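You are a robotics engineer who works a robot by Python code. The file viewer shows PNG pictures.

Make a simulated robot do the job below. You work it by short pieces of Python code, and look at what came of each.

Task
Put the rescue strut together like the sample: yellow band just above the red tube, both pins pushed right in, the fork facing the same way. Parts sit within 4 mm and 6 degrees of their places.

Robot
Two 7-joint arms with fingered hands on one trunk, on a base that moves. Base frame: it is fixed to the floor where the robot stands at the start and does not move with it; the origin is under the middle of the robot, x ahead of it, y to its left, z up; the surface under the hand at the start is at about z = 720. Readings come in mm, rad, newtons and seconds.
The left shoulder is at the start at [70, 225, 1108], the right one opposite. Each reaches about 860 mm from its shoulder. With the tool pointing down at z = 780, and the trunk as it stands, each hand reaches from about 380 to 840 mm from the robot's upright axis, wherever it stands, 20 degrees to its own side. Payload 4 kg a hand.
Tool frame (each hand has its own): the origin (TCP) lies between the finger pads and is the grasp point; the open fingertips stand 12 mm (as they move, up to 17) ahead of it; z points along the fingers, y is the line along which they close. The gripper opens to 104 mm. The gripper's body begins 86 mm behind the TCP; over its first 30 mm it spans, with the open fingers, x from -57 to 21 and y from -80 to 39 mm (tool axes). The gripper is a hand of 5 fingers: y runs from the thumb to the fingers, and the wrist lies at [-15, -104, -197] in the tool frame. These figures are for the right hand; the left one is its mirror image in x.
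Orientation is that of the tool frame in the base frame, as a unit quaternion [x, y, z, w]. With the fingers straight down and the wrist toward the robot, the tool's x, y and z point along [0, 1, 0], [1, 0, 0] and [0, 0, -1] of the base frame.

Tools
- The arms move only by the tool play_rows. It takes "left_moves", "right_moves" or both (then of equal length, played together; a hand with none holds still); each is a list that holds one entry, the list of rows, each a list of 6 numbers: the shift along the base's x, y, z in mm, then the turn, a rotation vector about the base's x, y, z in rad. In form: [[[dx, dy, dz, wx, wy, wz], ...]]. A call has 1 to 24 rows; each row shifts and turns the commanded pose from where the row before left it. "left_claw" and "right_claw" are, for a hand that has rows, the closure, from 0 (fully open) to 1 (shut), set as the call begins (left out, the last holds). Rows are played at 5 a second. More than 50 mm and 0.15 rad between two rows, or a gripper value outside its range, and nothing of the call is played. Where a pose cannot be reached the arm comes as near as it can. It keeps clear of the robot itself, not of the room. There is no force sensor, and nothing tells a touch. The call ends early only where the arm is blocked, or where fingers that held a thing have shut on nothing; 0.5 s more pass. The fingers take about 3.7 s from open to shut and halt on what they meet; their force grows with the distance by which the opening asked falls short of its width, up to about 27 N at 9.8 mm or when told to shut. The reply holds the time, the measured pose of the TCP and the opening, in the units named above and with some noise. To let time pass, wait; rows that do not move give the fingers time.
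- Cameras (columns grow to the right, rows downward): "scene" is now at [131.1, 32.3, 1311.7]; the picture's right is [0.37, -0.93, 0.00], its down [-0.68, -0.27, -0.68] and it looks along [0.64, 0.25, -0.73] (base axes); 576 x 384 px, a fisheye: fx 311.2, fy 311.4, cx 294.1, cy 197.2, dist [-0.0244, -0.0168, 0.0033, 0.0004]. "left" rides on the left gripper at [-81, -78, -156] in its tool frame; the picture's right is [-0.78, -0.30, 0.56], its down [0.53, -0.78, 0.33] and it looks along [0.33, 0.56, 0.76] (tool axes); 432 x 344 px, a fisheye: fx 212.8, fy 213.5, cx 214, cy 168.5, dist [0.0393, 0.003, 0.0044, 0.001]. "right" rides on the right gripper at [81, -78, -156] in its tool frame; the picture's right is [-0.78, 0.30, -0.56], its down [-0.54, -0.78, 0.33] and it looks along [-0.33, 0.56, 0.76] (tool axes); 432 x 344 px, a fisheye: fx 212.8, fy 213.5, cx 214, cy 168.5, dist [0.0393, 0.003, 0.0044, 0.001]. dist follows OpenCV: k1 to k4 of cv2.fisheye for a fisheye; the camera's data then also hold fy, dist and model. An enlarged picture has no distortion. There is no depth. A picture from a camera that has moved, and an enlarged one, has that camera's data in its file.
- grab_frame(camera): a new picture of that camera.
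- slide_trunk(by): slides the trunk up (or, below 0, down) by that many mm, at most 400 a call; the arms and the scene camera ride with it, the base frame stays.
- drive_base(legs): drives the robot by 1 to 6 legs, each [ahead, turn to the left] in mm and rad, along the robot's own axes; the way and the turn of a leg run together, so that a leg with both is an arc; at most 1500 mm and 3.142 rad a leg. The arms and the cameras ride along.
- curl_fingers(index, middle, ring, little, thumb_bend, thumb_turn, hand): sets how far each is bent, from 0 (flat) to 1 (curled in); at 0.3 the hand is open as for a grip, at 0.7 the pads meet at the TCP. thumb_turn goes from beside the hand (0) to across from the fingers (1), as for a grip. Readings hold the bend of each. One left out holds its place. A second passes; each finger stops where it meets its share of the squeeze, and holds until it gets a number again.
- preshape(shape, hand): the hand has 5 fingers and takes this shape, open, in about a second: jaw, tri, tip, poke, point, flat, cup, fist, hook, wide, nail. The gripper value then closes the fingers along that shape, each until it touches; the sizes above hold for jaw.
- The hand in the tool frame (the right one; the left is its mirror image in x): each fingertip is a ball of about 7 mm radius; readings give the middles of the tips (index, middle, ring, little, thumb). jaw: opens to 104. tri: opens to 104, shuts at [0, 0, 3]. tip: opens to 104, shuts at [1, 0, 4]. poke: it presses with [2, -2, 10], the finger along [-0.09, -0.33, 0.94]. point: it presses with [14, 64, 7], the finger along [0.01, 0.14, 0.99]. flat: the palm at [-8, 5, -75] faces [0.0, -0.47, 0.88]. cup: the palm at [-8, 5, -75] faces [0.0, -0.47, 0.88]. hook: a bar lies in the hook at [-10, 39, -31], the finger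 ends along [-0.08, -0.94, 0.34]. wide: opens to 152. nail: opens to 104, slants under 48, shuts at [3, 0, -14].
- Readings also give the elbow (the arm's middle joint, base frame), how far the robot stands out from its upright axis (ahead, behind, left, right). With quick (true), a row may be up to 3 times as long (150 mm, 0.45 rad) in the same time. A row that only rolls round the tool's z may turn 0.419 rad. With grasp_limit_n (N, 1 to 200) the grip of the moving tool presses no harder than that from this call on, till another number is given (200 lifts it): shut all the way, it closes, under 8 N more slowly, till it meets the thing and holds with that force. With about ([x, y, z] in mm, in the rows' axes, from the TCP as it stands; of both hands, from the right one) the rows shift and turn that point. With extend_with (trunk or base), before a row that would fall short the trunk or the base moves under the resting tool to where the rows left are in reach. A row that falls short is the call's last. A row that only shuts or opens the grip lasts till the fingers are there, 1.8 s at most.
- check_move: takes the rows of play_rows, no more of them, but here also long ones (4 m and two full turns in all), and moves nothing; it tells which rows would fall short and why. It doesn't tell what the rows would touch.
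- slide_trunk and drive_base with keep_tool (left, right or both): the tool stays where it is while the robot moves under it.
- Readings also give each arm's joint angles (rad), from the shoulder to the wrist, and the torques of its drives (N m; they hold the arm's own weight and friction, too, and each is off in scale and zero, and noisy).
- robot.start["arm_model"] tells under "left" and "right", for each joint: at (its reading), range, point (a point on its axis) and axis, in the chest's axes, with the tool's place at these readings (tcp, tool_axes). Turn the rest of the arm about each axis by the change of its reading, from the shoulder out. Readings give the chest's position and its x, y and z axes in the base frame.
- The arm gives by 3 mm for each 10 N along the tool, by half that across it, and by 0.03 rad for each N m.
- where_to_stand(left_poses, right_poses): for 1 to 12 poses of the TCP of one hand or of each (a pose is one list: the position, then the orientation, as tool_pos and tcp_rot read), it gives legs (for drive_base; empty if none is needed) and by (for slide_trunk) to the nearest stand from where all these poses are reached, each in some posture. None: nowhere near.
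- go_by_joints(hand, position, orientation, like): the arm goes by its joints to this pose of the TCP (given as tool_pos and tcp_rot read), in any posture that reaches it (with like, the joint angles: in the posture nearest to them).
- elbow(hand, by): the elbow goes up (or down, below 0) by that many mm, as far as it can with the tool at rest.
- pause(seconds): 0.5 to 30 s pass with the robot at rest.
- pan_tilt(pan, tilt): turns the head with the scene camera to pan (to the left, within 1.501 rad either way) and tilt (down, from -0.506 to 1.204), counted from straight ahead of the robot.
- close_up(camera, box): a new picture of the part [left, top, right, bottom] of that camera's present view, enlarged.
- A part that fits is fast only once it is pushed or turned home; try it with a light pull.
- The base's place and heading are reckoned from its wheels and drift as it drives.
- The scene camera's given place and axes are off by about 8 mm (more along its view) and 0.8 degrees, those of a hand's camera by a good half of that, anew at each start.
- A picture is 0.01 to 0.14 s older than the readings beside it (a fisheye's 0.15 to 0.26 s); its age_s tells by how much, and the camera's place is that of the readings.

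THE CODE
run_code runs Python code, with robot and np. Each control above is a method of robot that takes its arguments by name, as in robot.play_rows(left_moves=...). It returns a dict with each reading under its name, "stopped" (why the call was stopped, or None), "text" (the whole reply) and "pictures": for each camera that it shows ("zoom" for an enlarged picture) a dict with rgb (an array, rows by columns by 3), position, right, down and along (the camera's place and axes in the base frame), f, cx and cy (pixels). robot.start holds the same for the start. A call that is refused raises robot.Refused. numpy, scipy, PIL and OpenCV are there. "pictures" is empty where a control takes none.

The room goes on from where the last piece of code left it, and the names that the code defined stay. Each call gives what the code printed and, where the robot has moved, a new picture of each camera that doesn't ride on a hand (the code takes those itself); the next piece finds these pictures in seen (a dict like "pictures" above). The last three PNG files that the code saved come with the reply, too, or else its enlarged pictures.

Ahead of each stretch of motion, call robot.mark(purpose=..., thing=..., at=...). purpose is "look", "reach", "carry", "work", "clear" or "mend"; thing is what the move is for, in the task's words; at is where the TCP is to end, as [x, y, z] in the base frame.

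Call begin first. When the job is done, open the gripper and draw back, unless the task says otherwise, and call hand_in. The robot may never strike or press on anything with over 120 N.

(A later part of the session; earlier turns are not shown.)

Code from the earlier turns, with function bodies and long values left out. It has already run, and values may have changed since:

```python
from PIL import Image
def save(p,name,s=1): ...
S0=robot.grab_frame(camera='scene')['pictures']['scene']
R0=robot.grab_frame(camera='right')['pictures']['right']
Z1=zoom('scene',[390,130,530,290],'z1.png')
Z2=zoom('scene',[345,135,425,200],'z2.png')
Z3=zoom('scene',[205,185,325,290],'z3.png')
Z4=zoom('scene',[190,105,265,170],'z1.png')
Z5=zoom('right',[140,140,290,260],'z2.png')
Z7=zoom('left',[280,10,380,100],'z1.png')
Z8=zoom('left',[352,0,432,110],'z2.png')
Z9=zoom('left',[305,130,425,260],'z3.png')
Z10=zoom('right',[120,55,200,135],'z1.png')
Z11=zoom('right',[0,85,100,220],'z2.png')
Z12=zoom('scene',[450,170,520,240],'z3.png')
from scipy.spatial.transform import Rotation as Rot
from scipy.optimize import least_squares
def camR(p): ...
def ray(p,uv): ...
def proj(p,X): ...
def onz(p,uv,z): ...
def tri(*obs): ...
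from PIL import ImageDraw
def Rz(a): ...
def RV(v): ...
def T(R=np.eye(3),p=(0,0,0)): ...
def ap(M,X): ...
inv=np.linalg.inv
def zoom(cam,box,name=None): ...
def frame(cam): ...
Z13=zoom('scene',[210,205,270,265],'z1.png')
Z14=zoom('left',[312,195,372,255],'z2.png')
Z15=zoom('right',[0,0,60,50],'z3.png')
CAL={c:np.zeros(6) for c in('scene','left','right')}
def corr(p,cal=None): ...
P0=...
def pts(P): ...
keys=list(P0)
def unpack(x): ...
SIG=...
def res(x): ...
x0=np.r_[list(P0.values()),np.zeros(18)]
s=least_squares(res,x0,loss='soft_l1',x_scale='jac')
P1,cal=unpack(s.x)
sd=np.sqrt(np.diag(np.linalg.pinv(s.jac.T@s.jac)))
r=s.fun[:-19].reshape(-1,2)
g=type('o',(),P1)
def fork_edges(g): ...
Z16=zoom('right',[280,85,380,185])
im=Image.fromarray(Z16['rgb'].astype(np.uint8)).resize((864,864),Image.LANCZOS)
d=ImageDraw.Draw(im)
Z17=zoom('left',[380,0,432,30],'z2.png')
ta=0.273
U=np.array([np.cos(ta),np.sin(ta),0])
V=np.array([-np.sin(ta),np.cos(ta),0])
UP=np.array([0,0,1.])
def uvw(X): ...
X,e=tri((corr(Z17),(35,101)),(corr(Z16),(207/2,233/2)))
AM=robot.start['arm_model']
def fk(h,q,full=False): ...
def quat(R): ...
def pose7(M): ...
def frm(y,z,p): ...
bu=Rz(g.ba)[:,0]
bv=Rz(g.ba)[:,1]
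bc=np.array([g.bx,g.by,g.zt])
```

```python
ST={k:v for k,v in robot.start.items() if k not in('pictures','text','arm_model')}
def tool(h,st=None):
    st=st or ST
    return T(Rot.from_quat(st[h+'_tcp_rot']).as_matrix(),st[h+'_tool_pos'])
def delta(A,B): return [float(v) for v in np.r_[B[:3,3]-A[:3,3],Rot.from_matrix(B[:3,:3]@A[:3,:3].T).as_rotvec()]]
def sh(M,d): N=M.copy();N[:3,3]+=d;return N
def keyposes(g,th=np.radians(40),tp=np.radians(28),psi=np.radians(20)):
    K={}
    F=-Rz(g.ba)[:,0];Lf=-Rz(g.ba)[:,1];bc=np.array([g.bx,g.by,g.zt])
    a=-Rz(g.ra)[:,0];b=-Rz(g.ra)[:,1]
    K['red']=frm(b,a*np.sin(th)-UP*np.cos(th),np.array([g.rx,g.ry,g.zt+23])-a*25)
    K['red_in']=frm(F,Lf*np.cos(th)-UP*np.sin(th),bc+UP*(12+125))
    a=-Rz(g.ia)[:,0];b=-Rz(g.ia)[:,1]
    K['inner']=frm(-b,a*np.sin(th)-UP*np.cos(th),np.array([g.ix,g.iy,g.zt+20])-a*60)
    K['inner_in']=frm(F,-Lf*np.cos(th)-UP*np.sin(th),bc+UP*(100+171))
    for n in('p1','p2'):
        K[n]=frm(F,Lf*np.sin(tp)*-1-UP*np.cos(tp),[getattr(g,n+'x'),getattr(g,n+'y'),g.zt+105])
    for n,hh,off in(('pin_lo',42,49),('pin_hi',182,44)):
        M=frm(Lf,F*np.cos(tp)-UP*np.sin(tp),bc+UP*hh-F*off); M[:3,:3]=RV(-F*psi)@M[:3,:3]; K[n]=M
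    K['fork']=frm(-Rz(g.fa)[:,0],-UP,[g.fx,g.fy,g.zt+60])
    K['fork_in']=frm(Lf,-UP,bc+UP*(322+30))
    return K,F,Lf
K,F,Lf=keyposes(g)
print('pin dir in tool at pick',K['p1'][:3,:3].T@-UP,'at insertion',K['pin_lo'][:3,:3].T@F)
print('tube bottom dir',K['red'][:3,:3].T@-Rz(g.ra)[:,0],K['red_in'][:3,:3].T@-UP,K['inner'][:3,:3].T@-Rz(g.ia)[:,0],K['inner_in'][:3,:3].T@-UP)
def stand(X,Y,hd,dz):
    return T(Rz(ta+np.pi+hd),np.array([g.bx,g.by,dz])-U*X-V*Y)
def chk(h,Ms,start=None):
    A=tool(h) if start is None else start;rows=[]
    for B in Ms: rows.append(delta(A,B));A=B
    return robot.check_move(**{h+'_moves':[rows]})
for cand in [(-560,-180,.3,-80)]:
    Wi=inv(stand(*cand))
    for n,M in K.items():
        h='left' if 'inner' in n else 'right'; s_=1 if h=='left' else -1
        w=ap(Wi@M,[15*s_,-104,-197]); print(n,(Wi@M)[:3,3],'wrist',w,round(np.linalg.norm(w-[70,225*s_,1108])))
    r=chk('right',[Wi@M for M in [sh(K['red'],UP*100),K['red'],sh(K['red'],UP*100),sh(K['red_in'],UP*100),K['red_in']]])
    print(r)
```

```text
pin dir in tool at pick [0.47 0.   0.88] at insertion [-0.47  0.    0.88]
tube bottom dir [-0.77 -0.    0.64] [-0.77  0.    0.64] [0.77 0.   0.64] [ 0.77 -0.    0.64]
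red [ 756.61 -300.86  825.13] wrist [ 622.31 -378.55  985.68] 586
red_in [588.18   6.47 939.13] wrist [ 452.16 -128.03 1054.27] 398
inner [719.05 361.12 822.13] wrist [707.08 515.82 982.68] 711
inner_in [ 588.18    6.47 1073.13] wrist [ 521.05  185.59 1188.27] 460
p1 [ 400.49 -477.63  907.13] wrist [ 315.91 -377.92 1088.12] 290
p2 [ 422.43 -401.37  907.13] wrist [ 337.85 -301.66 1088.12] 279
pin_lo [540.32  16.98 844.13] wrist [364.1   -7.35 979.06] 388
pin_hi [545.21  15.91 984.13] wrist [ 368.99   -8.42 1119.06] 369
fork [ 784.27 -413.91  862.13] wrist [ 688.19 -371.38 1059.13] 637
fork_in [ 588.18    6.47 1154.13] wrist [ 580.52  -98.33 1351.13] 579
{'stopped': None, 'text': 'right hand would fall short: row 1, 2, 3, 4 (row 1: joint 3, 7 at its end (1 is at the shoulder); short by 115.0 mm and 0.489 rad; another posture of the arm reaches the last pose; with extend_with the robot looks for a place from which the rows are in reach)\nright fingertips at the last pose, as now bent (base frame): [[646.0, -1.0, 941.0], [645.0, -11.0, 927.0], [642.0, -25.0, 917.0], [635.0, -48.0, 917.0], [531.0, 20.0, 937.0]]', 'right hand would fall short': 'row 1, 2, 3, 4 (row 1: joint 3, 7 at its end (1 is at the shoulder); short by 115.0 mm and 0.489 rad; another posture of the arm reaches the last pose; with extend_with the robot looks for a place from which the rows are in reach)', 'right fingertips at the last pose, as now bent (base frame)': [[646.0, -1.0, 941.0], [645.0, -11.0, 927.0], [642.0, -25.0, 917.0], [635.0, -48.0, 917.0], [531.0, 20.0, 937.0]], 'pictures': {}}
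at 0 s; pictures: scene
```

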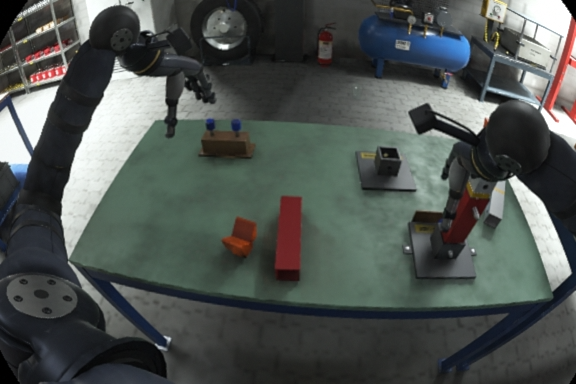

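```python
def unit(v): v=np.array(v,float);return v/np.linalg.norm(v)
def rod(a,t):
    K_=np.array([[0,-a[2],a[1]],[a[2],0,-a[0]],[-a[1],a[0],0]]);return np.eye(3)+np.sin(t)*K_+(1-np.cos(t))*K_@K_
def cr(a,b): return np.array([a[1]*b[2]-a[2]*b[1],a[2]*b[0]-a[0]*b[2],a[0]*b[1]-a[1]*b[0]])
def sp1(a,p,q):
    p=p-a*(a@p);q=q-a*(a@q);return np.arctan2(a@cr(p,q),p@q)
def dec3(R,a1,a2,a3):
    p=a3;q=R@a3;c=a1@a2
    al=(c*(a2@p)-a1@q)/(c*c-1);be=(c*(a1@q)-a2@p)/(c*c-1);n=cr(a1,a2)
    g2=(1-al*al-be*be-2*al*be*c)/(n@n); out=[]
    for s_ in(1,-1):
        z=al*a1+be*a2+s_*np.sqrt(max(g2,0))*n
        t2=sp1(a2,p,z);t1=sp1(a1,z,q)
        R3=(rod(a1,t1)@rod(a2,t2)).T@R; e=unit(cr(a3,a2));out.append([t1,t2,sp1(a3,e,R3@e)])
    return out
wrap=lambda a:(np.asarray(a)+np.pi)%(2*np.pi)-np.pi
AX={h:[unit(a) for a in AM[h]['axis']] for h in AM};PT={h:np.array(AM[h]['point']) for h in AM};RG={h:np.array(AM[h]['range']) for h in AM};Q0={h:np.array(AM[h]['at']) for h in AM}
T0={h:T(Rot.from_matrix(np.array(AM[h]['tool_axes']).T).as_matrix(),AM[h]['tcp']) for h in AM}
def ik(h,M,sw):
    # M in chest frame; sw: 0 elbow down, +90deg outward, 180 up
    a=AX[h];P=PT[h];S=P[1];D=M@inv(T0[h]);W=ap(D,P[5]);d=np.linalg.norm(W-S)
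    u=P[5]-P[3];v=S-P[3];up=u-a[3]*(a[3]@u);vp=v-a[3]*(a[3]@v)
    c=(up@up+vp@vp-(d*d-(a[3]@(u-v))**2))/(2*np.linalg.norm(up)*np.linalg.norm(vp))
    if abs(c)>1:return []
    t0=sp1(a[3],u,v);t4=max(wrap([t0-np.arccos(c)+Q0[h][3],t0+np.arccos(c)+Q0[h][3]]))-Q0[h][3]
    W1=P[3]+rod(a[3],t4)@u
    n1=unit(W1-S);e1=unit((P[3]-S)-n1*(n1@(P[3]-S)))
    n=unit(W-S);dn=unit(-UP+n*n[2]);out_=cr(n,dn)*(1 if h=='left' else -1)
    e=dn*np.cos(sw)+out_*np.sin(sw)
    Rs=np.array([n,e,cr(n,e)]).T@np.array([n1,e1,cr(n1,e1)])
    Rw=(Rs@rod(a[3],t4)).T@D[:3,:3]
    best=None
    for s3 in dec3(Rs,*a[:3]):
        q=wrap(np.array(s3)+Q0[h][:3]);m=np.minimum(q-RG[h][:3,0],RG[h][:3,1]-q).min()
        if abs(q[1])<=np.pi/2+1e-3 or best is None: best=q
    o=[]
    for w3 in dec3(Rw,*a[4:]):
        q=np.r_[best,t4+Q0[h][3],wrap(np.array(w3)+Q0[h][4:])]
        o.append((q,np.minimum(q-RG[h][:,0],RG[h][:,1]-q).min(),S+Rs@(P[3]-S)))
    o.sort(key=lambda t:t[0][5]);return o
def swivel(h,q):
    _,ps,_=fk(h,q,True);S=ps[1];n=unit(ps[5]-S);dn=unit(-UP+n*n[2]);o=cr(n,dn)*(1 if h=='left' else -1);e=ps[3]-S
    return np.arctan2(e@o,e@dn)
for h in AM:
    s_=swivel(h,Q0[h]);print(h,np.degrees(s_),[o[0] for o in ik(h,T0[h],s_)])
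CH=T(p=[0,0,1107.8])
SW=np.arange(-20,161,10)
def show(h,M,name=''):
    rs=[ik(h,M,np.radians(s_)) for s_ in SW]
    if not rs[0]: print(name,'unreachable');return
    for b in(0,1): print('%-10s'%name,'-+'[b],' '.join('%4.1f'%r[b][1] if r[b][1]>0 else '  . ' for r in rs),' q@60',rs[8][b][0])
print(' '*12,' '.join('%4d'%s_ for s_ in SW))
Wi=inv(stand(-540,-110,.15,-80)@CH)
tp=np.radians(28)
for n in('p1','p2'): K[n]=frm(F,Lf*np.sin(tp)-UP*np.cos(tp),K[n][:3,3])
for n,M in K.items(): show('left' if 'inner' in n else 'right',Wi@M,n)
show('right',T0['right'],'R0');show('left',T0['left'],'L0')
```

```text
left 49.99656489843349 [array([ 0.78,  1.11, -0.13,  2.04,  1.17, -1.79,  0.49]), array([ 0.78,  1.11, -0.13,  2.04, -1.97,  1.79, -2.65])]
right 75.54672888313868 [array([ 1.45,  0.55, -1.21,  2.06,  0.96, -1.77,  1.33]), array([ 1.45,  0.55, -1.21,  2.06, -2.19,  1.77, -1.82])]
              -20  -10    0   10   20   30   40   50   60   70   80   90  100  110  120  130  140  150  160
red        -  0.4  0.5  0.6  0.6  0.7  0.8  0.8  0.8  0.8  0.8  0.8  0.7  0.4  0.2   .    .   0.0   .    .   q@60 [ 1.1   0.55 -0.9   0.87  1.65 -0.9  -1.8 ]
red        +  0.2  0.3  0.5  0.6  0.7  0.8  0.8  0.8  0.8  0.8  0.8  0.8  0.8  0.6  0.4  0.2  0.0   .    .   q@60 [ 1.1   0.55 -0.9   0.87 -1.49  0.9   1.34]
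red_in     -   .   0.1  0.3  0.4  0.5  0.5  0.5  0.5  0.5  0.5  0.5  0.5  0.5  0.5  0.2   .   0.1   .    .   q@60 [ 0.96  0.57 -1.    1.99  0.69 -1.01  1.62]
red_in     +   .   0.0  0.1  0.2  0.3  0.3  0.4  0.4  0.4  0.4  0.4  0.4  0.3  0.2  0.1   .    .    .    .   q@60 [ 0.96  0.57 -1.    1.99 -2.45  1.01 -1.52]
inner      -   .    .   0.0  0.1  0.1  0.2  0.2  0.3  0.3  0.3  0.3  0.2  0.2  0.1   .    .    .    .    .   q@60 [ 1.12  0.74 -0.8   0.54  1.91 -1.71 -2.7 ]
inner      +   .    .   0.0  0.1  0.1  0.2  0.2  0.3  0.3  0.3  0.4  0.4  0.4  0.5  0.5  0.3  0.1   .    .   q@60 [ 1.12  0.74 -0.8   0.54 -1.23  1.71  0.44]
inner_in   -  0.0  0.1  0.2  0.3  0.4  0.5  0.6  0.6  0.6  0.6  0.6  0.6  0.6  0.5  0.3  0.1   .    .    .   q@60 [ 1.21  0.69 -0.84  1.93  1.23 -1.11  1.34]
inner_in   +  0.0  0.1  0.2  0.3  0.4  0.5  0.6  0.6  0.6  0.6  0.6  0.6  0.6  0.5  0.3  0.1   .    .    .   q@60 [ 1.21  0.69 -0.84  1.93 -1.91  1.11 -1.8 ]
p1         -   .    .    .   0.1  0.2  0.3  0.5  0.6  0.7  0.6  0.3   .    .    .    .    .    .   0.0  0.1  q@60 [-0.35  1.1   0.69  1.77  1.61 -1.27  0.13]
p1         +   .    .    .    .    .    .    .    .    .    .    .    .    .    .    .    .    .   0.0  0.1  q@60 [-0.35  1.1   0.69  1.77 -1.53  1.27 -3.01]
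p2         -   .    .    .   0.1  0.2  0.3  0.5  0.5  0.5  0.5  0.4   .    .    .    .    .    .    .    .   q@60 [-0.27  1.08  0.55  1.99  1.47 -1.22  0.38]
p2         +   .    .    .    .   0.1  0.1  0.2  0.2  0.2  0.3  0.2   .    .    .    .    .    .    .    .   q@60 [-0.27  1.08  0.55  1.99 -1.67  1.22 -2.76]
pin_lo     -  0.0  0.2  0.3  0.4  0.4  0.4  0.4  0.4  0.4  0.4  0.4  0.4  0.4  0.4  0.4  0.3  0.2  0.1   .   q@60 [ 0.89  0.36 -1.36  2.09  0.13 -1.34 -0.49]
pin_lo     +   .    .    .    .    .    .    .    .    .    .    .    .    .   0.0  0.0  0.0  0.0  0.0   .   q@60 [ 0.89  0.36 -1.36  2.09 -3.02  1.34  2.65]
pin_hi     -   .    .   0.1  0.2  0.2  0.2  0.3  0.3  0.3  0.3  0.3  0.3  0.3  0.3  0.3  0.3  0.3  0.3  0.2  q@60 [ 1.13  0.27 -1.13  2.16  0.45 -1.61 -0.58]
pin_hi     +   .    .    .    .    .    .    .   0.1  0.2  0.2  0.2  0.0   .    .   0.1  0.2  0.3  0.3  0.2  q@60 [ 1.13  0.27 -1.13  2.16 -2.69  1.61  2.56]
fork unreachable
fork_in    -   .    .    .    .    .   0.1  0.2  0.3  0.4  0.4  0.5  0.6  0.5  0.4  0.2  0.0   .    .    .   q@60 [ 1.71  0.17 -0.93  1.11  1.72 -1.65 -0.45]
fork_in    +   .    .    .    .    .   0.1  0.2  0.3  0.3  0.3  0.4  0.4  0.5  0.6  0.6  0.4  0.3  0.1   .   q@60 [ 1.71  0.17 -0.93  1.11 -1.42  1.65  2.69]
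R0         -   .    .    .    .    .    .    .    .   0.1  0.2  0.3  0.4  0.5  0.5  0.5  0.4  0.2  0.1   .   q@60 [ 1.22  0.44 -0.96  2.06  0.78 -1.95  1.17]
R0         +   .    .    .    .    .    .    .    .   0.1  0.2  0.3  0.4  0.5  0.5  0.5  0.4  0.2  0.1   .   q@60 [ 1.22  0.44 -0.96  2.06 -2.36  1.95 -1.98]
L0         -   .    .    .    .    .    .   0.1  0.2  0.4  0.5  0.5  0.0   .    .    .    .    .    .    .   q@60 [ 0.87  1.25 -0.3   2.04  1.26 -1.65  0.54]
L0         +   .    .    .    .    .    .   0.1  0.2  0.4  0.4  0.5  0.0   .    .    .    .    .    .    .   q@60 [ 0.87  1.25 -0.3   2.04 -1.88  1.65 -2.6 ]
at 0 s; pictures: none, as the robot has not moved
```

```python
def upd(r):
    for k,v in r.items():
        if k not in('pictures','text'): ST[k]=v
    if r.get('stopped'): print('STOPPED',r['stopped'])
    return r
robot.mark(purpose='look',thing='the way round the table',at=ST['right_tool_pos'])
r=upd(robot.pan_tilt(pan=1.45,tilt=0.72));print(r['text'])
S1=frame('scene')
def grid(p,name,s=2,step=500,M=np.eye(4)):
    im=Image.fromarray(p['rgb'].astype(np.uint8));im=im.resize((im.width*s,im.height*s),Image.LANCZOS);d=ImageDraw.Draw(im);c=corr(p)
    for u in range(-2000,3001,step):
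        for v in range(-2500,3001,step):
            X=ap(M,U*u+V*v)
            if unit(X-c['position'])@c['along']<.3: continue
            x,y=proj(c,X)[0]*s; d.ellipse([x-2,y-2,x+2,y+2],fill='red');d.text((x+3,y),'%g,%g'%(u/1000,v/1000),fill='red')
    im.save(name)
grid(S1,'z1.png');grid(S0,'z2.png');grid(R0,'z3.png')
```

```text
time: 1.7
left_tool_pos: [478.9, 377.8, 1034.5]
left_tcp_rot: [0.707, 0.707, 0.0, 0.0]
left_opening: 103.7
left_shape: jaw
left_bend: [0.3, 0.3, 0.3, 0.3, 0.3, 0.97]
left_fingertips: [[-6.0, 58.2, 2.8], [11.3, 59.5, 4.1], [28.1, 59.8, 0.0], [42.9, 57.3, -19.1], [0.3, -58.3, 1.6]]
left_joint angles: [0.784, 1.114, -0.129, 2.04, 1.171, -1.789, 0.487]
left_joint torques: [9.98, 7.24, 5.26, 1.37, -0.4, 0.74, -0.09]
left_elbow: [187.9, 519.8, 1015.8]
right_tool_pos: [506.0, -71.5, 977.8]
right_tcp_rot: [0.707, 0.707, 0.0, 0.0]
right_opening: 103.8
right_shape: jaw
right_bend: [0.3, 0.3, 0.3, 0.3, 0.3, 0.97]
right_fingertips: [[5.6, 58.2, 2.2], [-10.4, 58.6, 4.2], [-27.6, 58.9, -0.2], [-43.1, 57.2, -18.3], [0.0, -58.2, 1.7]]
right_joint angles: [1.45, 0.546, -1.215, 2.056, -2.185, 1.772, -1.815]
right_joint torques: [12.62, -0.86, 6.33, 0.34, -0.51, -0.11, 0.12]
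right_elbow: [361.5, -381.7, 1081.1]
trunk travel left (down, up): [-603.0, 337.0]
robot x, y, heading: [-0.1, -5.0, 0.002]
stands out: [582.0, 270.0, 599.0, 452.0]
chest position: [0.3, -0.1, 1107.8]
chest axes: [[1.0, 0.0, -0.0002], [0.0, 1.0, -0.0001], [0.0002, 0.0001, 1.0]]
head pan, tilt: [1.452, 0.721]
at 2 s; pictures: scene, z1.png, z2.png, z3.png
```

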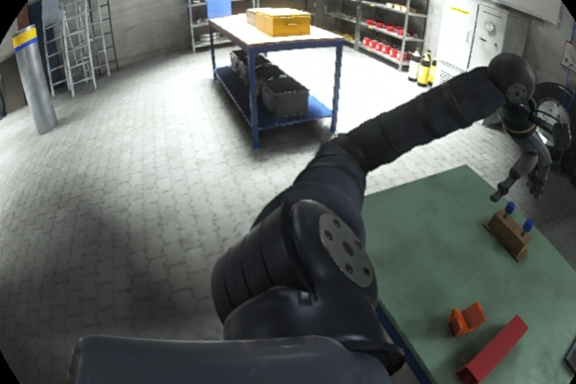

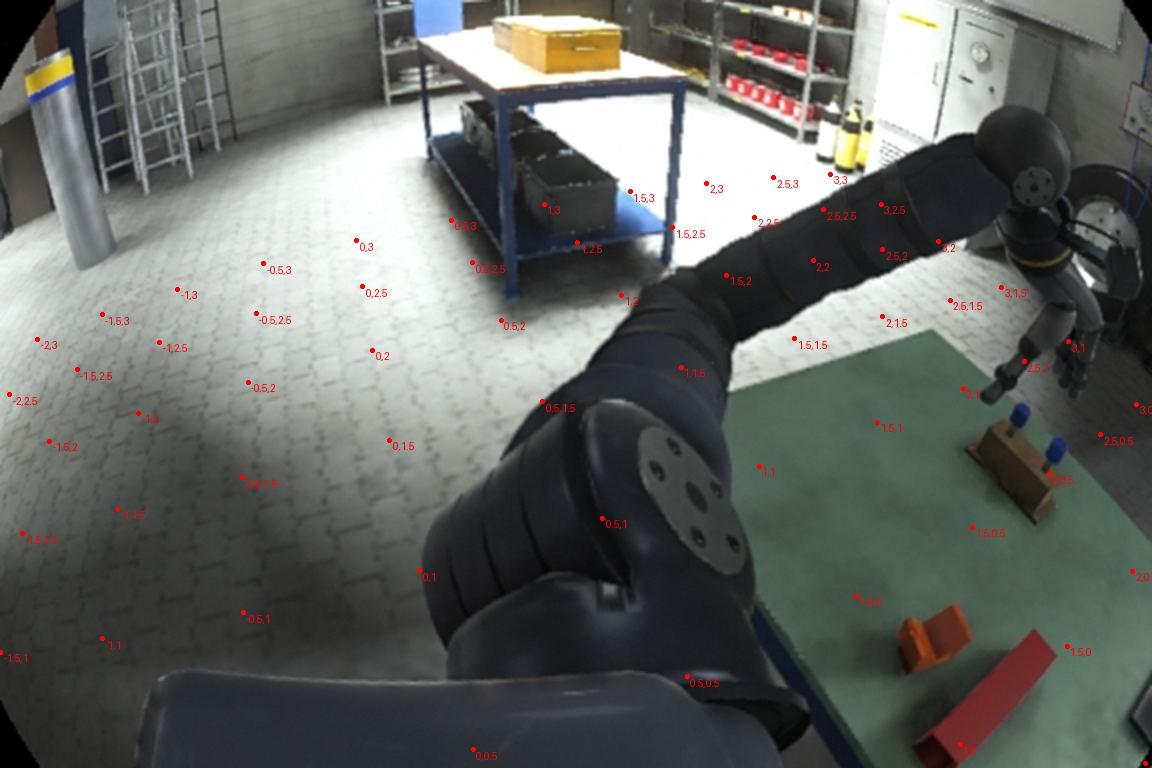

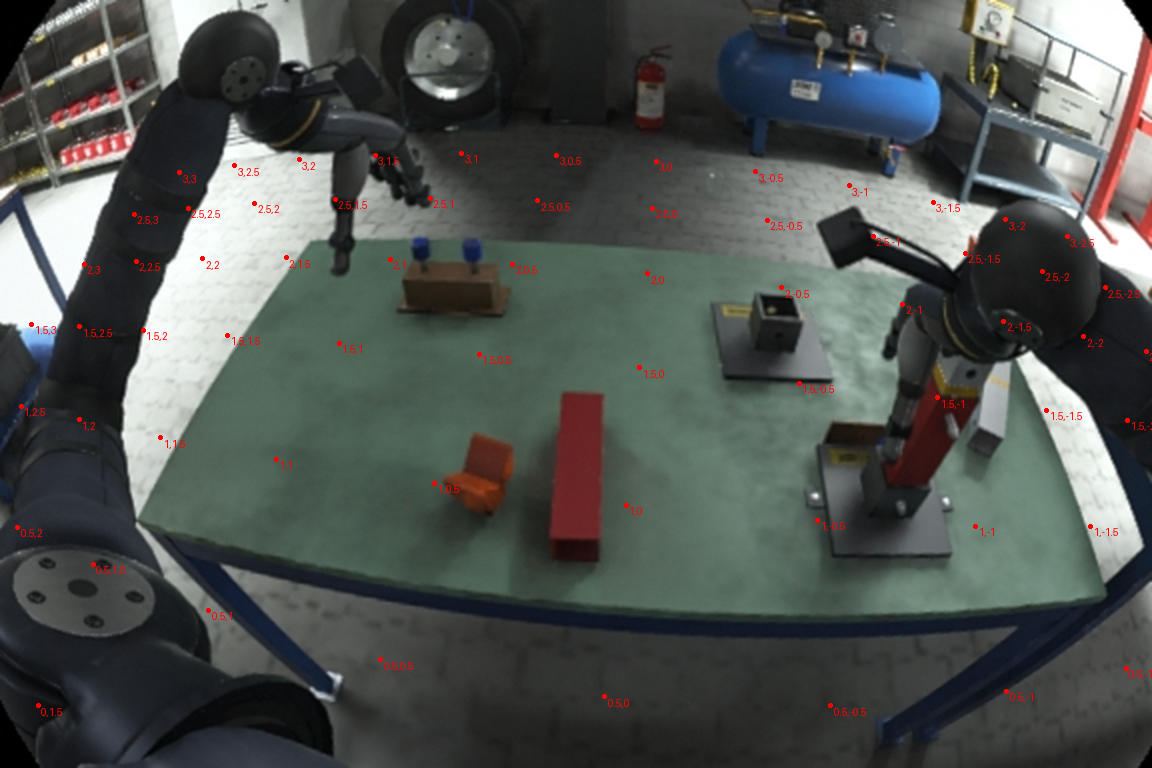

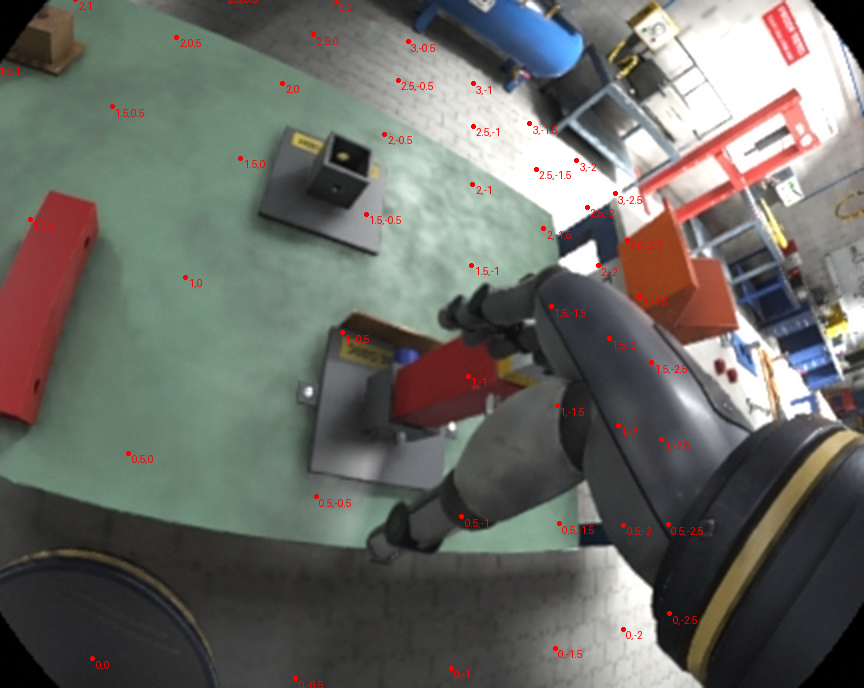

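```python
def interp(A,B,t):
    d=np.array(delta(A,B));return T(RV(d[3:]*t)@A[:3,:3],A[:3,3]+d[:3]*t)
def pathcheck(h,Ms,br=0,n=8,sws=np.arange(30,111,10),verbose=True):
    out=[]
    for A,B in zip(Ms[:-1],Ms[1:]):
        for t in np.linspace(0,1,n+1)[(1 if out else 0):]:
            M=interp(A,B,t);c=[(ik(h,M,np.radians(s_)),s_) for s_ in sws]
            if not c[0][0]: out.append((None,-1,0));continue
            r,s_=max(c,key=lambda c_:min(c_[0][br][1],.4)-abs(c_[1]-60)*1e-3);out.append((r[br][0],r[br][1],s_))
    if verbose:
        for q,m,s_ in out: print('  ',q,round(m,2),s_)
    return out
for cand in [(-550,-110,.0,-120),(-550,-110,.1,-120),(-550,-110,-.2,-120),(-550,-40,.1,-120)]:
  for thd in (40,):
    K,F,Lf=keyposes(g,th=np.radians(thd))
    for n in('p1','p2'): K[n]=frm(F,Lf*np.sin(tp)-UP*np.cos(tp),K[n][:3,3])
    K['pre_lo']=sh(K['pin_lo'],-F*90);K['pre_hi']=sh(K['pin_hi'],-F*90)
    Wi=inv(stand(*cand)@CH);print(cand,thd)
    for n,M in K.items():
        h='left' if 'inner' in n else 'right'
        q,m,s_=pathcheck(h,[Wi@M,Wi@M],n=1,verbose=False)[0];print('   ',n,q,round(m,2),s_)
Wi=inv(stand(-550,-110,.05,-120)@CH)
pathcheck('left',[T0['left'],Wi@sh(K['inner'],UP*80),Wi@sh(K['inner_in'],UP*130)]);
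```

```text
(-550, -110, 0.0, -120) 40
    red [ 1.33  0.23 -1.03  0.46  1.78 -0.97 -1.98] 0.43 60
    red_in [ 1.12  0.37 -1.07  1.82  0.82 -1.01  1.53] 0.69 60
    inner [ 1.15  1.08 -1.08  0.77  2.26 -1.61 -2.63] 0.37 80
    inner_in [ 1.25  0.88 -0.75  1.98  1.31 -1.18  1.39] 0.53 60
    p1 [ 0.34  1.19  0.02  1.68  1.62 -1.28  0.2 ] 0.72 60
    p2 [ 0.42  1.14 -0.1   1.88  1.48 -1.25  0.45] 0.63 60
    pin_lo [ 1.    0.19 -1.34  1.99  0.27 -1.32 -0.59] 0.52 60
    pin_hi [ 1.24  0.09 -1.11  2.    0.56 -1.56 -0.66] 0.45 60
    fork None -1 0
    fork_in [ 2.02 -0.1  -1.38  0.6   2.21 -1.57 -0.76] 0.31 90
    pre_lo [ 0.97  0.16 -1.47  2.23  0.15 -1.56 -0.43] 0.29 60
    pre_hi [ 1.35  0.07 -1.24  2.24  0.6  -1.73 -0.37] 0.27 70
(-550, -110, 0.1, -120) 40
    red [ 1.23  0.45 -0.97  0.75  1.69 -0.95 -1.82] 0.71 60
    red_in [ 1.08  0.5  -1.01  1.92  0.79 -1.05  1.58] 0.59 60
    inner [ 1.28  0.89 -1.21  0.63  2.26 -1.64 -2.67] 0.34 80
    inner_in [ 1.31  0.73 -0.82  1.9   1.3  -1.17  1.35] 0.61 60
    p1 [-0.09  1.2   0.48  1.73  1.64 -1.3   0.19] 0.71 60
    p2 [ 0.03  1.17  0.32  1.94  1.51 -1.26  0.44] 0.58 60
    pin_lo [ 0.97  0.29 -1.3   2.07  0.24 -1.37 -0.55] 0.44 60
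    pin_hi [ 1.22  0.19 -1.07  2.08  0.55 -1.62 -0.63] 0.39 60
    fork None -1 0
    fork_in [ 1.96  0.08 -1.25  0.83  2.05 -1.57 -0.62] 0.43 80
    pre_lo [ 0.96  0.24 -1.45  2.29  0.12 -1.62 -0.4 ] 0.22 60
    pre_hi [ 1.35  0.15 -1.21  2.31  0.6  -1.8  -0.32] 0.2 70
(-550, -110, -0.2, -120) 40
    red None -1 0
    red_in [ 1.19  0.12 -1.15  1.62  0.9  -0.94  1.42] 0.52 60
    inner [ 0.46  1.34 -0.37  0.93  2.26 -1.62 -2.62] 0.38 80
    inner_in [ 1.    1.16 -0.45  2.13  1.36 -1.2   1.43] 0.38 60
    p1 [ 0.92  1.   -0.59  1.54  1.59 -1.26  0.19] 0.75 60
    p2 [ 0.92  0.94 -0.64  1.73  1.46 -1.22  0.44] 0.78 60
    pin_lo [ 1.04 -0.01 -1.4   1.83  0.32 -1.21 -0.66] 0.39 60
    pin_hi [ 1.65 -0.   -1.48  1.84  0.8  -1.16 -0.4 ] 0.4 90
    fork None -1 0
    fork_in None -1 0
    pre_lo [ 1.    0.   -1.51  2.1   0.21 -1.43 -0.51] 0.4 60
    pre_hi [ 1.8  -0.01 -1.53  2.11  0.8  -1.28 -0.1 ] 0.39 100
(-550, -40, 0.1, -120) 40
    red [ 1.24  0.53 -0.93  0.66  1.78 -1.03 -1.97] 0.63 60
    red_in [ 0.99  0.68 -0.89  2.01  0.93 -1.02  1.45] 0.51 60
    inner [ 0.96  0.88 -0.68  1.02  1.95 -1.58 -2.37] 0.43 60
    inner_in [ 1.34  0.56 -0.88  1.9   1.14 -1.21  1.5 ] 0.62 60
    p1 [-0.09  1.24  0.51  1.49  1.73 -1.36 -0.02] 0.65 60
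    p2 [-0.09  1.2   0.47  1.76  1.63 -1.29  0.22] 0.71 60
    pin_lo [ 0.88  0.5  -1.2   2.23  0.28 -1.33 -0.63] 0.28 60
    pin_hi [ 1.18  0.4  -0.99  2.25  0.65 -1.59 -0.66] 0.27 60
    fork None -1 0
    fork_in [ 1.96  0.29 -1.29  1.01  2.12 -1.59 -0.63] 0.42 80
    pre_lo [ 0.87  0.48 -1.38  2.47  0.13 -1.56 -0.47] 0.04 60
    pre_hi [ 1.18  0.3  -1.02  2.5   0.62 -1.88 -0.48] 0.02 60
   [ 1.14  1.38 -0.67  2.04  1.35 -1.5   0.58] 0.47 70
   [ 0.65  1.27 -0.13  2.    1.32 -1.47  0.22] 0.51 60
   [ 0.5   1.27 -0.02  1.93  1.42 -1.32 -0.14] 0.58 60
   [ 0.45  1.25  0.    1.83  1.57 -1.24 -0.53] 0.68 60
   [ 0.49  1.23 -0.07  1.69  1.74 -1.23 -0.94] 0.77 60
   [ 0.63  1.21 -0.21  1.52  1.89 -1.3  -1.34] 0.7 60
   [ 0.81  1.16 -0.4   1.32  1.99 -1.43 -1.71] 0.58 60
   [ 1.02  1.09 -0.6   1.08  2.04 -1.6  -2.07] 0.41 60
   [ 1.56  1.05 -1.56  0.77  2.48 -1.63 -2.58] 0.38 90
   [ 1.32  1.07 -1.02  0.99  2.26 -1.6  -2.03] 0.41 70
   [ 1.19  1.04 -0.74  1.18  2.17 -1.53 -1.53] 0.48 60
   [ 1.21  1.05 -0.74  1.34  2.16 -1.37 -1.09] 0.64 60
   [ 1.26  1.05 -0.76  1.48  2.09 -1.23 -0.63] 0.77 60
   [ 1.35  1.02 -0.79  1.59  1.97 -1.14 -0.14] 0.87 60
   [ 1.45  0.96 -0.83  1.67  1.8  -1.12  0.38] 0.84 60
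   [ 1.56  0.86 -0.86  1.72  1.63 -1.18  0.9 ] 0.8 60
   [ 1.67  0.72 -0.87  1.71  1.5  -1.31  1.36] 0.69 60
at 2 s; pictures: none, as the robot has not moved
```

```python
def simlegs(p,legs,n=20):
    x,y,h=p;tr=[]
    for s_,t in legs:
        for i in range(n):
            x+=s_/n*np.cos(h+t/n/2);y+=s_/n*np.sin(h+t/n/2);h+=t/n;tr.append((x,y,h))
    return np.array(tr)
Rr=960
legs=[[-180,np.pi/2+0.271],[520,0]]+[[Rr*np.pi/3,-np.pi/3]]*3
tr=simlegs((0,0,0.002-ta),legs)
print(tr[19::20])
for c in[(385,622),(1030,638)]: print('corner',np.hypot(tr[:,0]-c[0],tr[:,1]-c[1]).min())
def onrobot(tr,x,y): return np.c_[tr[:,0]+x*np.cos(tr[:,2])-y*np.sin(tr[:,2]),tr[:,1]+x*np.sin(tr[:,2])+y*np.cos(tr[:,2])]
for n,(x,y) in dict(elbow=(361,-382),finger=(575,-130),wrist=(401,-88)).items(): print(n,np.linalg.norm(onrobot(tr,x,y)-[548,-313],axis=1).min())
print('left max v',onrobot(tr,188,600)[:,1].max(),onrobot(tr,560,440)[:,1].max())
robot.mark(purpose='reach',thing='the label side of the table, where the pins go in',at=[905,335,978])
upd(robot.pan_tilt(pan=-0.05,tilt=0.72))
r=upd(robot.drive_base(legs=[[float(a),float(b)] for a,b in legs+[[120,-0.3]]]));print(r['text'])
```

```text
[[-123.94  -94.2     1.57]
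 [-123.94  425.8     1.57]
 [ 356.12 1257.28    0.52]
 [1316.23 1257.28   -0.52]
 [1796.28  425.8    -1.57]]
corner 468.16139413472985
corner 672.7241398340436
elbow 155.39612622411997
finger 85.91964384258793
wrist 237.2553652120309
left max v 1997.017430320001 1933.603887778321
time: 27.1
left_tool_pos: [2054.3, 146.6, 1034.8]
left_tcp_rot: [1.0, -0.029, -0.001, 0.0]
left_opening: 103.7
left_shape: jaw
left_bend: [0.3, 0.3, 0.3, 0.3, 0.3, 0.97]
left_fingertips: [[-6.0, 58.2, 2.8], [11.3, 59.5, 4.1], [28.1, 59.8, 0.0], [42.9, 57.3, -19.1], [0.3, -58.3, 1.6]]
left_joint angles: [0.782, 1.115, -0.129, 2.04, 1.171, -1.787, 0.487]
left_joint torques: [9.61, 7.68, 5.47, 1.58, -0.38, 0.84, -0.08]
left_elbow: [2212.6, 429.3, 1018.3]
right_tool_pos: [1602.4, 145.6, 977.3]
right_tcp_rot: [1.0, -0.029, -0.001, 0.0]
right_opening: 103.8
right_shape: jaw
right_bend: [0.3, 0.3, 0.3, 0.3, 0.3, 0.97]
right_fingertips: [[5.6, 58.2, 2.2], [-10.4, 58.6, 4.2], [-27.6, 58.9, -0.2], [-43.1, 57.2, -18.3], [0.0, -58.2, 1.7]]
right_joint angles: [1.452, 0.546, -1.216, 2.056, -2.183, 1.772, -1.815]
right_joint torques: [12.6, -0.17, 6.42, 0.35, -0.56, -0.04, 0.15]
right_elbow: [1304.3, 309.3, 1080.3]
trunk travel left (down, up): [-603.0, 337.0]
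robot x, y, heading: [1704.5, 646.3, -1.633]
stands out: [582.0, 270.0, 599.0, 451.0]
chest position: [1703.5, 648.0, 1107.2]
chest axes: [[-0.0579, -0.9983, 0.0003], [0.9983, -0.0579, -0.0004], [0.0005, 0.0003, 1.0]]
head pan, tilt: [-0.051, 0.721]
cut short: leg 1, 3, 4, 5
at 27 s; pictures: scene
```

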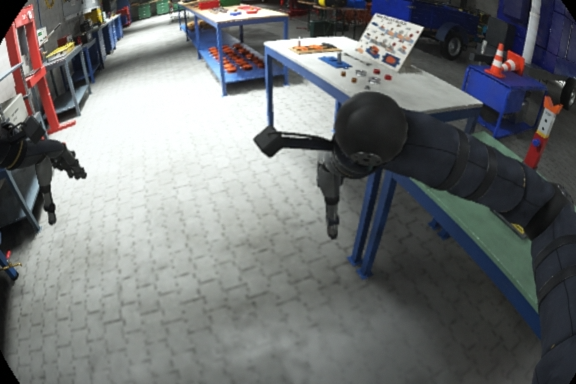

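```python
S2=frame('scene');L2=frame('left');R2=frame('right')
def overlay(p,segs,name,s=2,col='cyan',pts_=None):
    im=Image.fromarray(p['rgb'].astype(np.uint8));im=im.resize((int(im.width*s),int(im.height*s)),Image.LANCZOS);d=ImageDraw.Draw(im);c=corr(p)
    for a,b in segs:
        X=np.linspace(a,b,12); ok=((X-c['position'])@c['along'])>1
        uv=(proj(c,X[ok])+.5)*s-.5 if ok.sum()>1 else []
        if len(uv): d.line([tuple(q) for q in uv],fill=col)
    if pts_ is not None:
        for x,y in (proj(c,pts_)+.5)*s-.5: d.ellipse([x-2,y-2,x+2,y+2],outline='red')
    im.save(name);return im
tc=[U*u+V*v+UP*722 for u,v in[(385,622),(1025,638),(1048,-645),(403,-659)]]
segs=[(tc[i],tc[(i+1)%4]) for i in range(4)]+[([g.sx,g.sy,722],[g.sx,g.sy,1084]),([g.bx,g.by,722],[g.bx,g.by,794])]
overlay(S2,segs,'z1.png');overlay(L2,segs,'z2.png');overlay(R2,segs,'z3.png')
```

```text
at 27 s; pictures: z1.png, z2.png, z3.png
```

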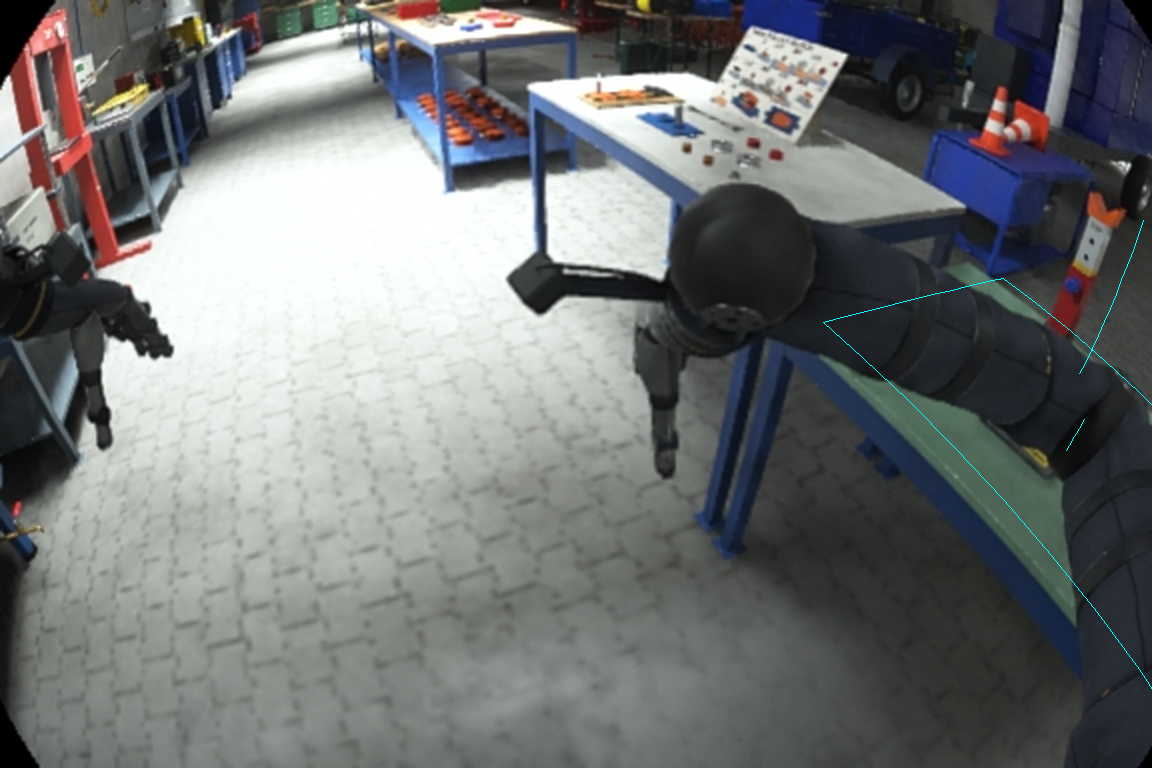

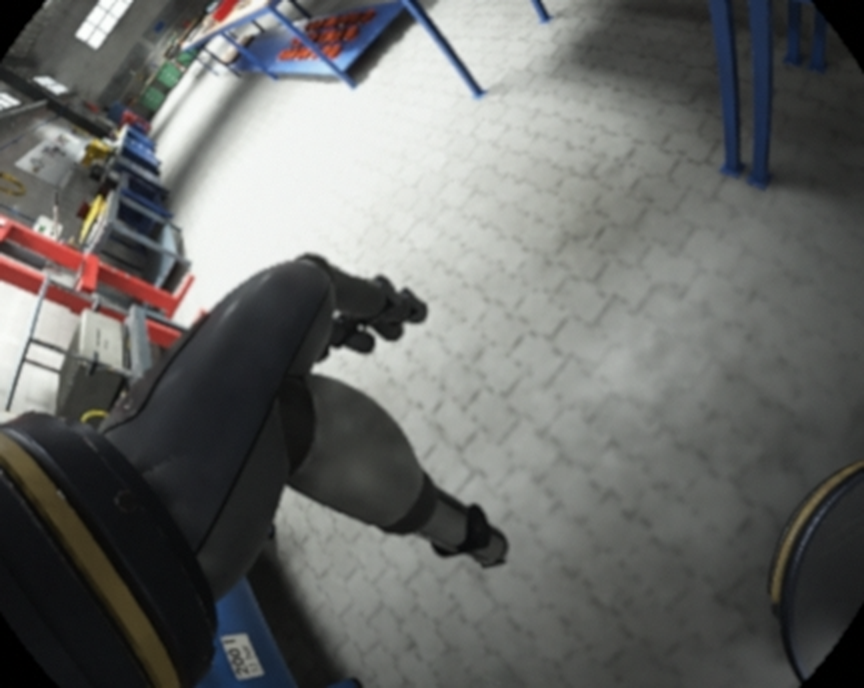

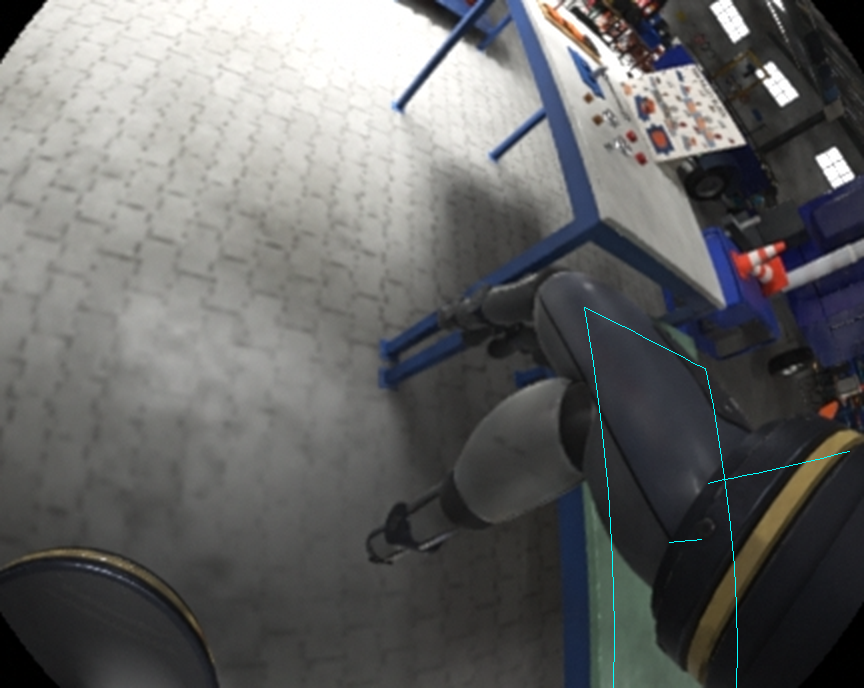

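```python
ctr=np.array([g.bx,g.by,0])
def DR(x): return T(p=ctr+[x[0],x[1],0])@T(Rz(x[2]))@T(p=-ctr)
obs=[([g.sx,g.sy,1060],S2,(1105/2,216/2)),(np.array([g.sx,g.sy,722+182])+Rz(g.sa)[:,0]*45,S2,(1073/2,286/2)),(tc[3],S2,(961/2,262/2)),(U*1057-V*707+UP*849,R2,(599/2,219/2)),(U*1068-V*1989,R2,(399/2,108/2)),(U*1068-V*1989,L2,(478/2,95/2))]
edge=[(S2,(1074/2,622/2)),(S2,(900/2,441/2)),(R2,(591/2,680/2)),(R2,(584/2,500/2))]
def res(x):
    D=DR(x);r=[]
    for i,(X,p,uv) in enumerate(obs): r+=list((proj(corr(p),ap(D,X))[0]-uv)*(1 if i<4 else .3))
    n=np.cross(UP,unit(tc[2]-tc[1]))
    for p,uv in edge: r.append((ap(inv(D),onz(corr(p),uv,722))-tc[2])@n/4)
    return r
s=least_squares(res,[0,0,0],loss='soft_l1');print(s.x[:2],s.x[2],np.round(s.fun,1))
D1=DR(s.x)
G=D1@stand(-555,-100,.07,0);goal=np.r_[G[:2,3],np.arctan2(G[1,0],G[0,0])];print(goal)
p0=ST['robot x, y, heading']
rel=Rz(-p0[2])[:2,:2]@(goal[:2]-p0[:2]);dh=wrap(goal[2]-p0[2]);print(rel,dh)
def res2(x):
    e=simlegs(p0,[[x[0],dh],[x[1],0]])[-1];return e[:2]-goal[:2]
s2=least_squares(res2,[300,200]);print(s2.x)
```

```text
[ 78.92 -25.75] 0.043788918599827316 [-0.   0.1 -0.9  2.8  2.7  2.9 -1.1 -2.4 -2.1 -0.3 -0.4  1.4 -0.9  2.2  1.6  0.1]
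[1411.4   280.78   -2.75]
[ 383.04 -269.81] -1.121803734989966
[451.8   46.45]
at 27 s; pictures: none, as the robot has not moved
```

```python
robot.mark(purpose='reach',thing='the label side of the table, where the pins go in',at=[916,155,978])
r=upd(robot.drive_base(legs=[[float(s2.x[0]),float(dh)],[float(s2.x[1]),0]]));print(r['text'])
S3=frame('scene');L3=frame('left');R3=frame('right')
sg=[(ap(D1,a),ap(D1,b)) for a,b in segs]
overlay(S3,sg,'z1.png');overlay(L3,sg,'z2.png');overlay(R3,sg,'z3.png')
```

```text
time: 31.4
left_tool_pos: [1140.4, -259.6, 1034.7]
left_tcp_rot: [0.839, -0.544, -0.001, 0.0]
left_opening: 103.7
left_shape: jaw
left_bend: [0.3, 0.3, 0.3, 0.3, 0.3, 0.97]
left_fingertips: [[-6.0, 58.2, 2.8], [11.3, 59.5, 4.1], [28.1, 59.8, 0.0], [42.9, 57.3, -19.1], [0.3, -58.3, 1.6]]
left_joint angles: [0.784, 1.114, -0.131, 2.04, 1.171, -1.787, 0.487]
left_joint torques: [9.32, 7.38, 5.35, 1.5, -0.38, 0.85, -0.06]
left_elbow: [1461.7, -267.3, 1017.9]
right_tool_pos: [931.4, 141.2, 976.3]
right_tcp_rot: [0.839, -0.544, -0.001, 0.001]
right_opening: 103.8
right_shape: jaw
right_bend: [0.3, 0.3, 0.3, 0.3, 0.3, 0.97]
right_fingertips: [[5.6, 58.2, 2.2], [-10.4, 58.6, 4.2], [-27.6, 58.9, -0.2], [-43.1, 57.2, -18.3], [0.0, -58.2, 1.7]]
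right_joint angles: [1.452, 0.546, -1.216, 2.054, -2.183, 1.77, -1.815]
right_joint torques: [12.68, -0.88, 6.58, 0.42, -0.62, -0.05, 0.24]
right_elbow: [938.2, 480.9, 1081.9]
trunk travel left (down, up): [-603.0, 337.0]
robot x, y, heading: [1423.8, 279.1, -2.723]
stands out: [581.0, 270.0, 599.0, 451.0]
chest position: [1423.2, 282.1, 1107.5]
chest axes: [[-0.9132, -0.4074, 0.0019], [0.4074, -0.9132, -0.0003], [0.0019, 0.0005, 1.0]]
head pan, tilt: [-0.051, 0.721]
cut short: leg 1
at 31 s; pictures: scene, z1.png, z2.png, z3.png
```

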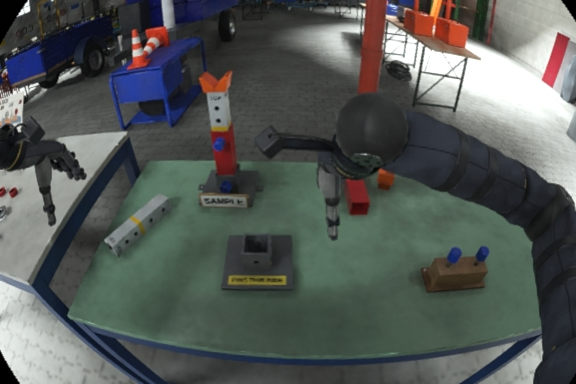

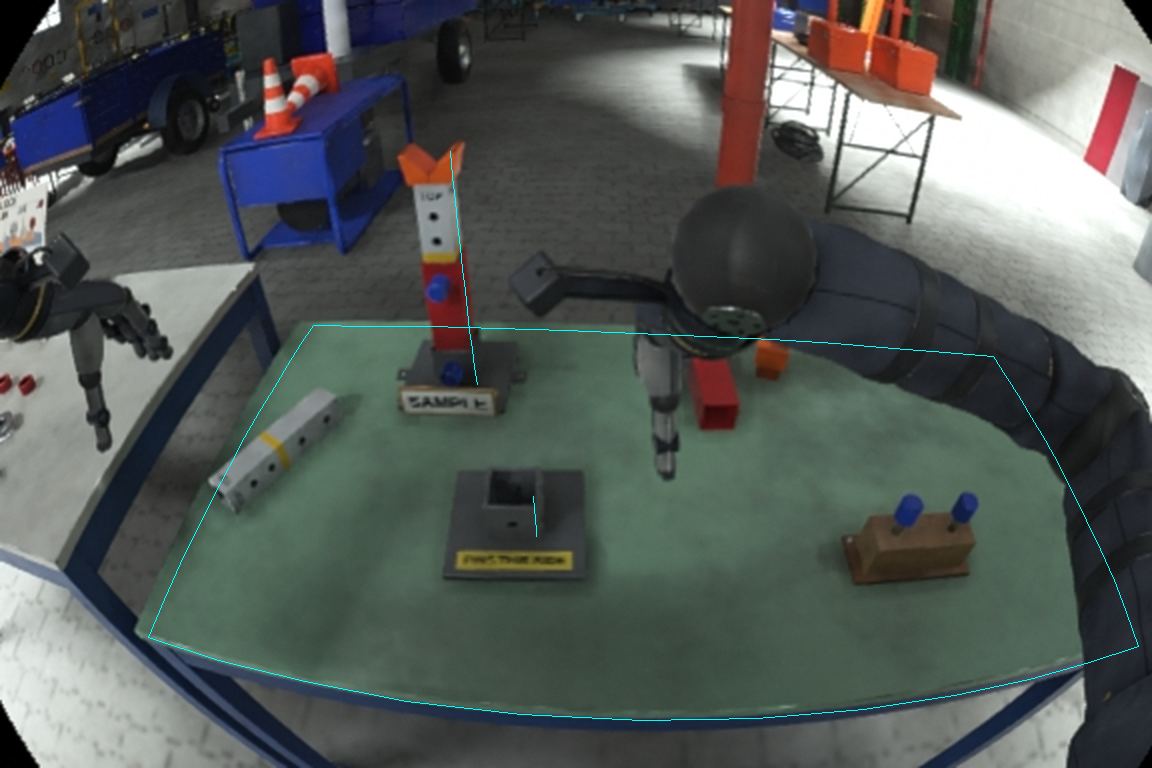

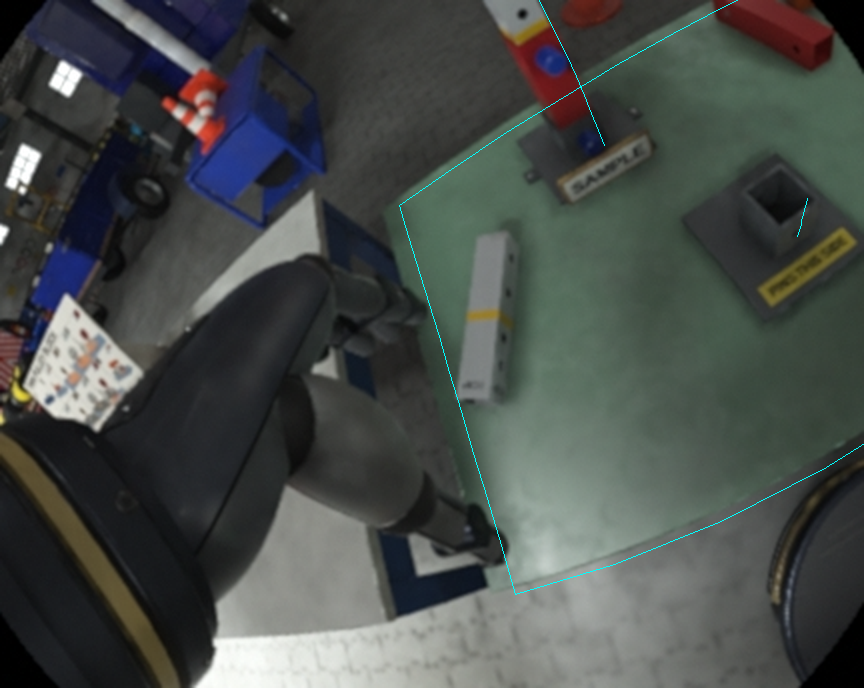

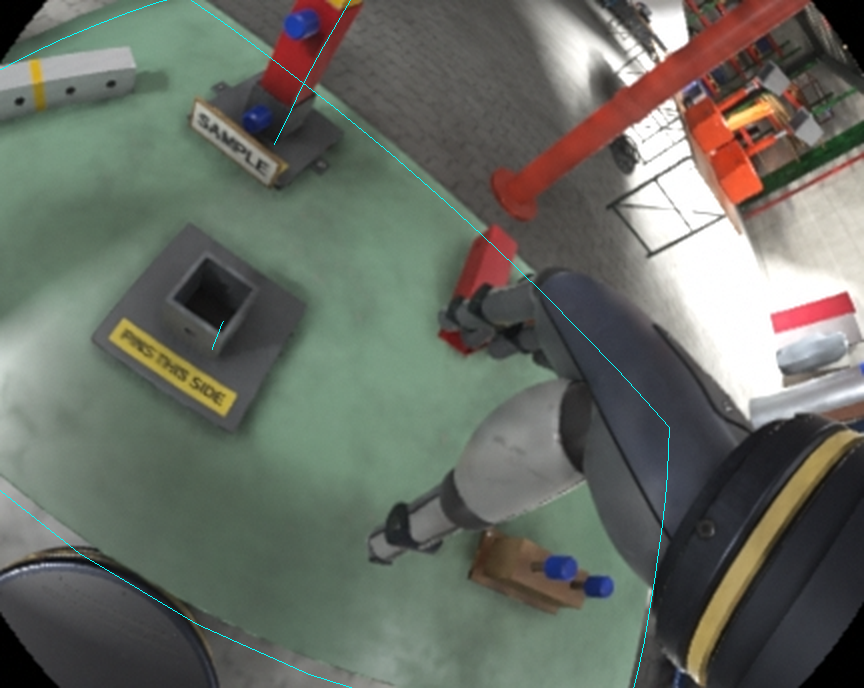

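```python
def box_for(cam,X,pad=8,minsz=50,base=None):
    p=base or frame(cam);uv=proj(corr(p),X);lo=uv.min(0)-pad;hi=uv.max(0)+pad
    H,W=p['rgb'].shape[:2];c=(lo+hi)/2;hs=np.maximum((hi-lo)/2,minsz/2)
    return [max(0,c[0]-hs[0]),max(0,c[1]-hs[1]),min(W,c[0]+hs[0]),min(H,c[1]+hs[1])]
A1=zoom('scene',[215,222,300,298],'z1.png')
A2=zoom('right',[40,105,160,220],'z2.png')
A3=zoom('left',[335,70,432,165],'z3.png')
A4=zoom('scene',[95,185,180,265]);A5=zoom('left',[195,108,295,208]);A6=zoom('right',[0,10,80,75])
A7=zoom('scene',[180,65,275,215]);A8=zoom('left',[235,0,335,108]);A9=zoom('right',[88,0,188,100])
A10=zoom('scene',[415,232,500,300]);A11=zoom('right',[228,250,315,320])
A12=zoom('scene',[338,160,402,222]);A13=zoom('right',[205,105,275,182])
```

```text
at 31 s; pictures: z1.png, z2.png, z3.png
```

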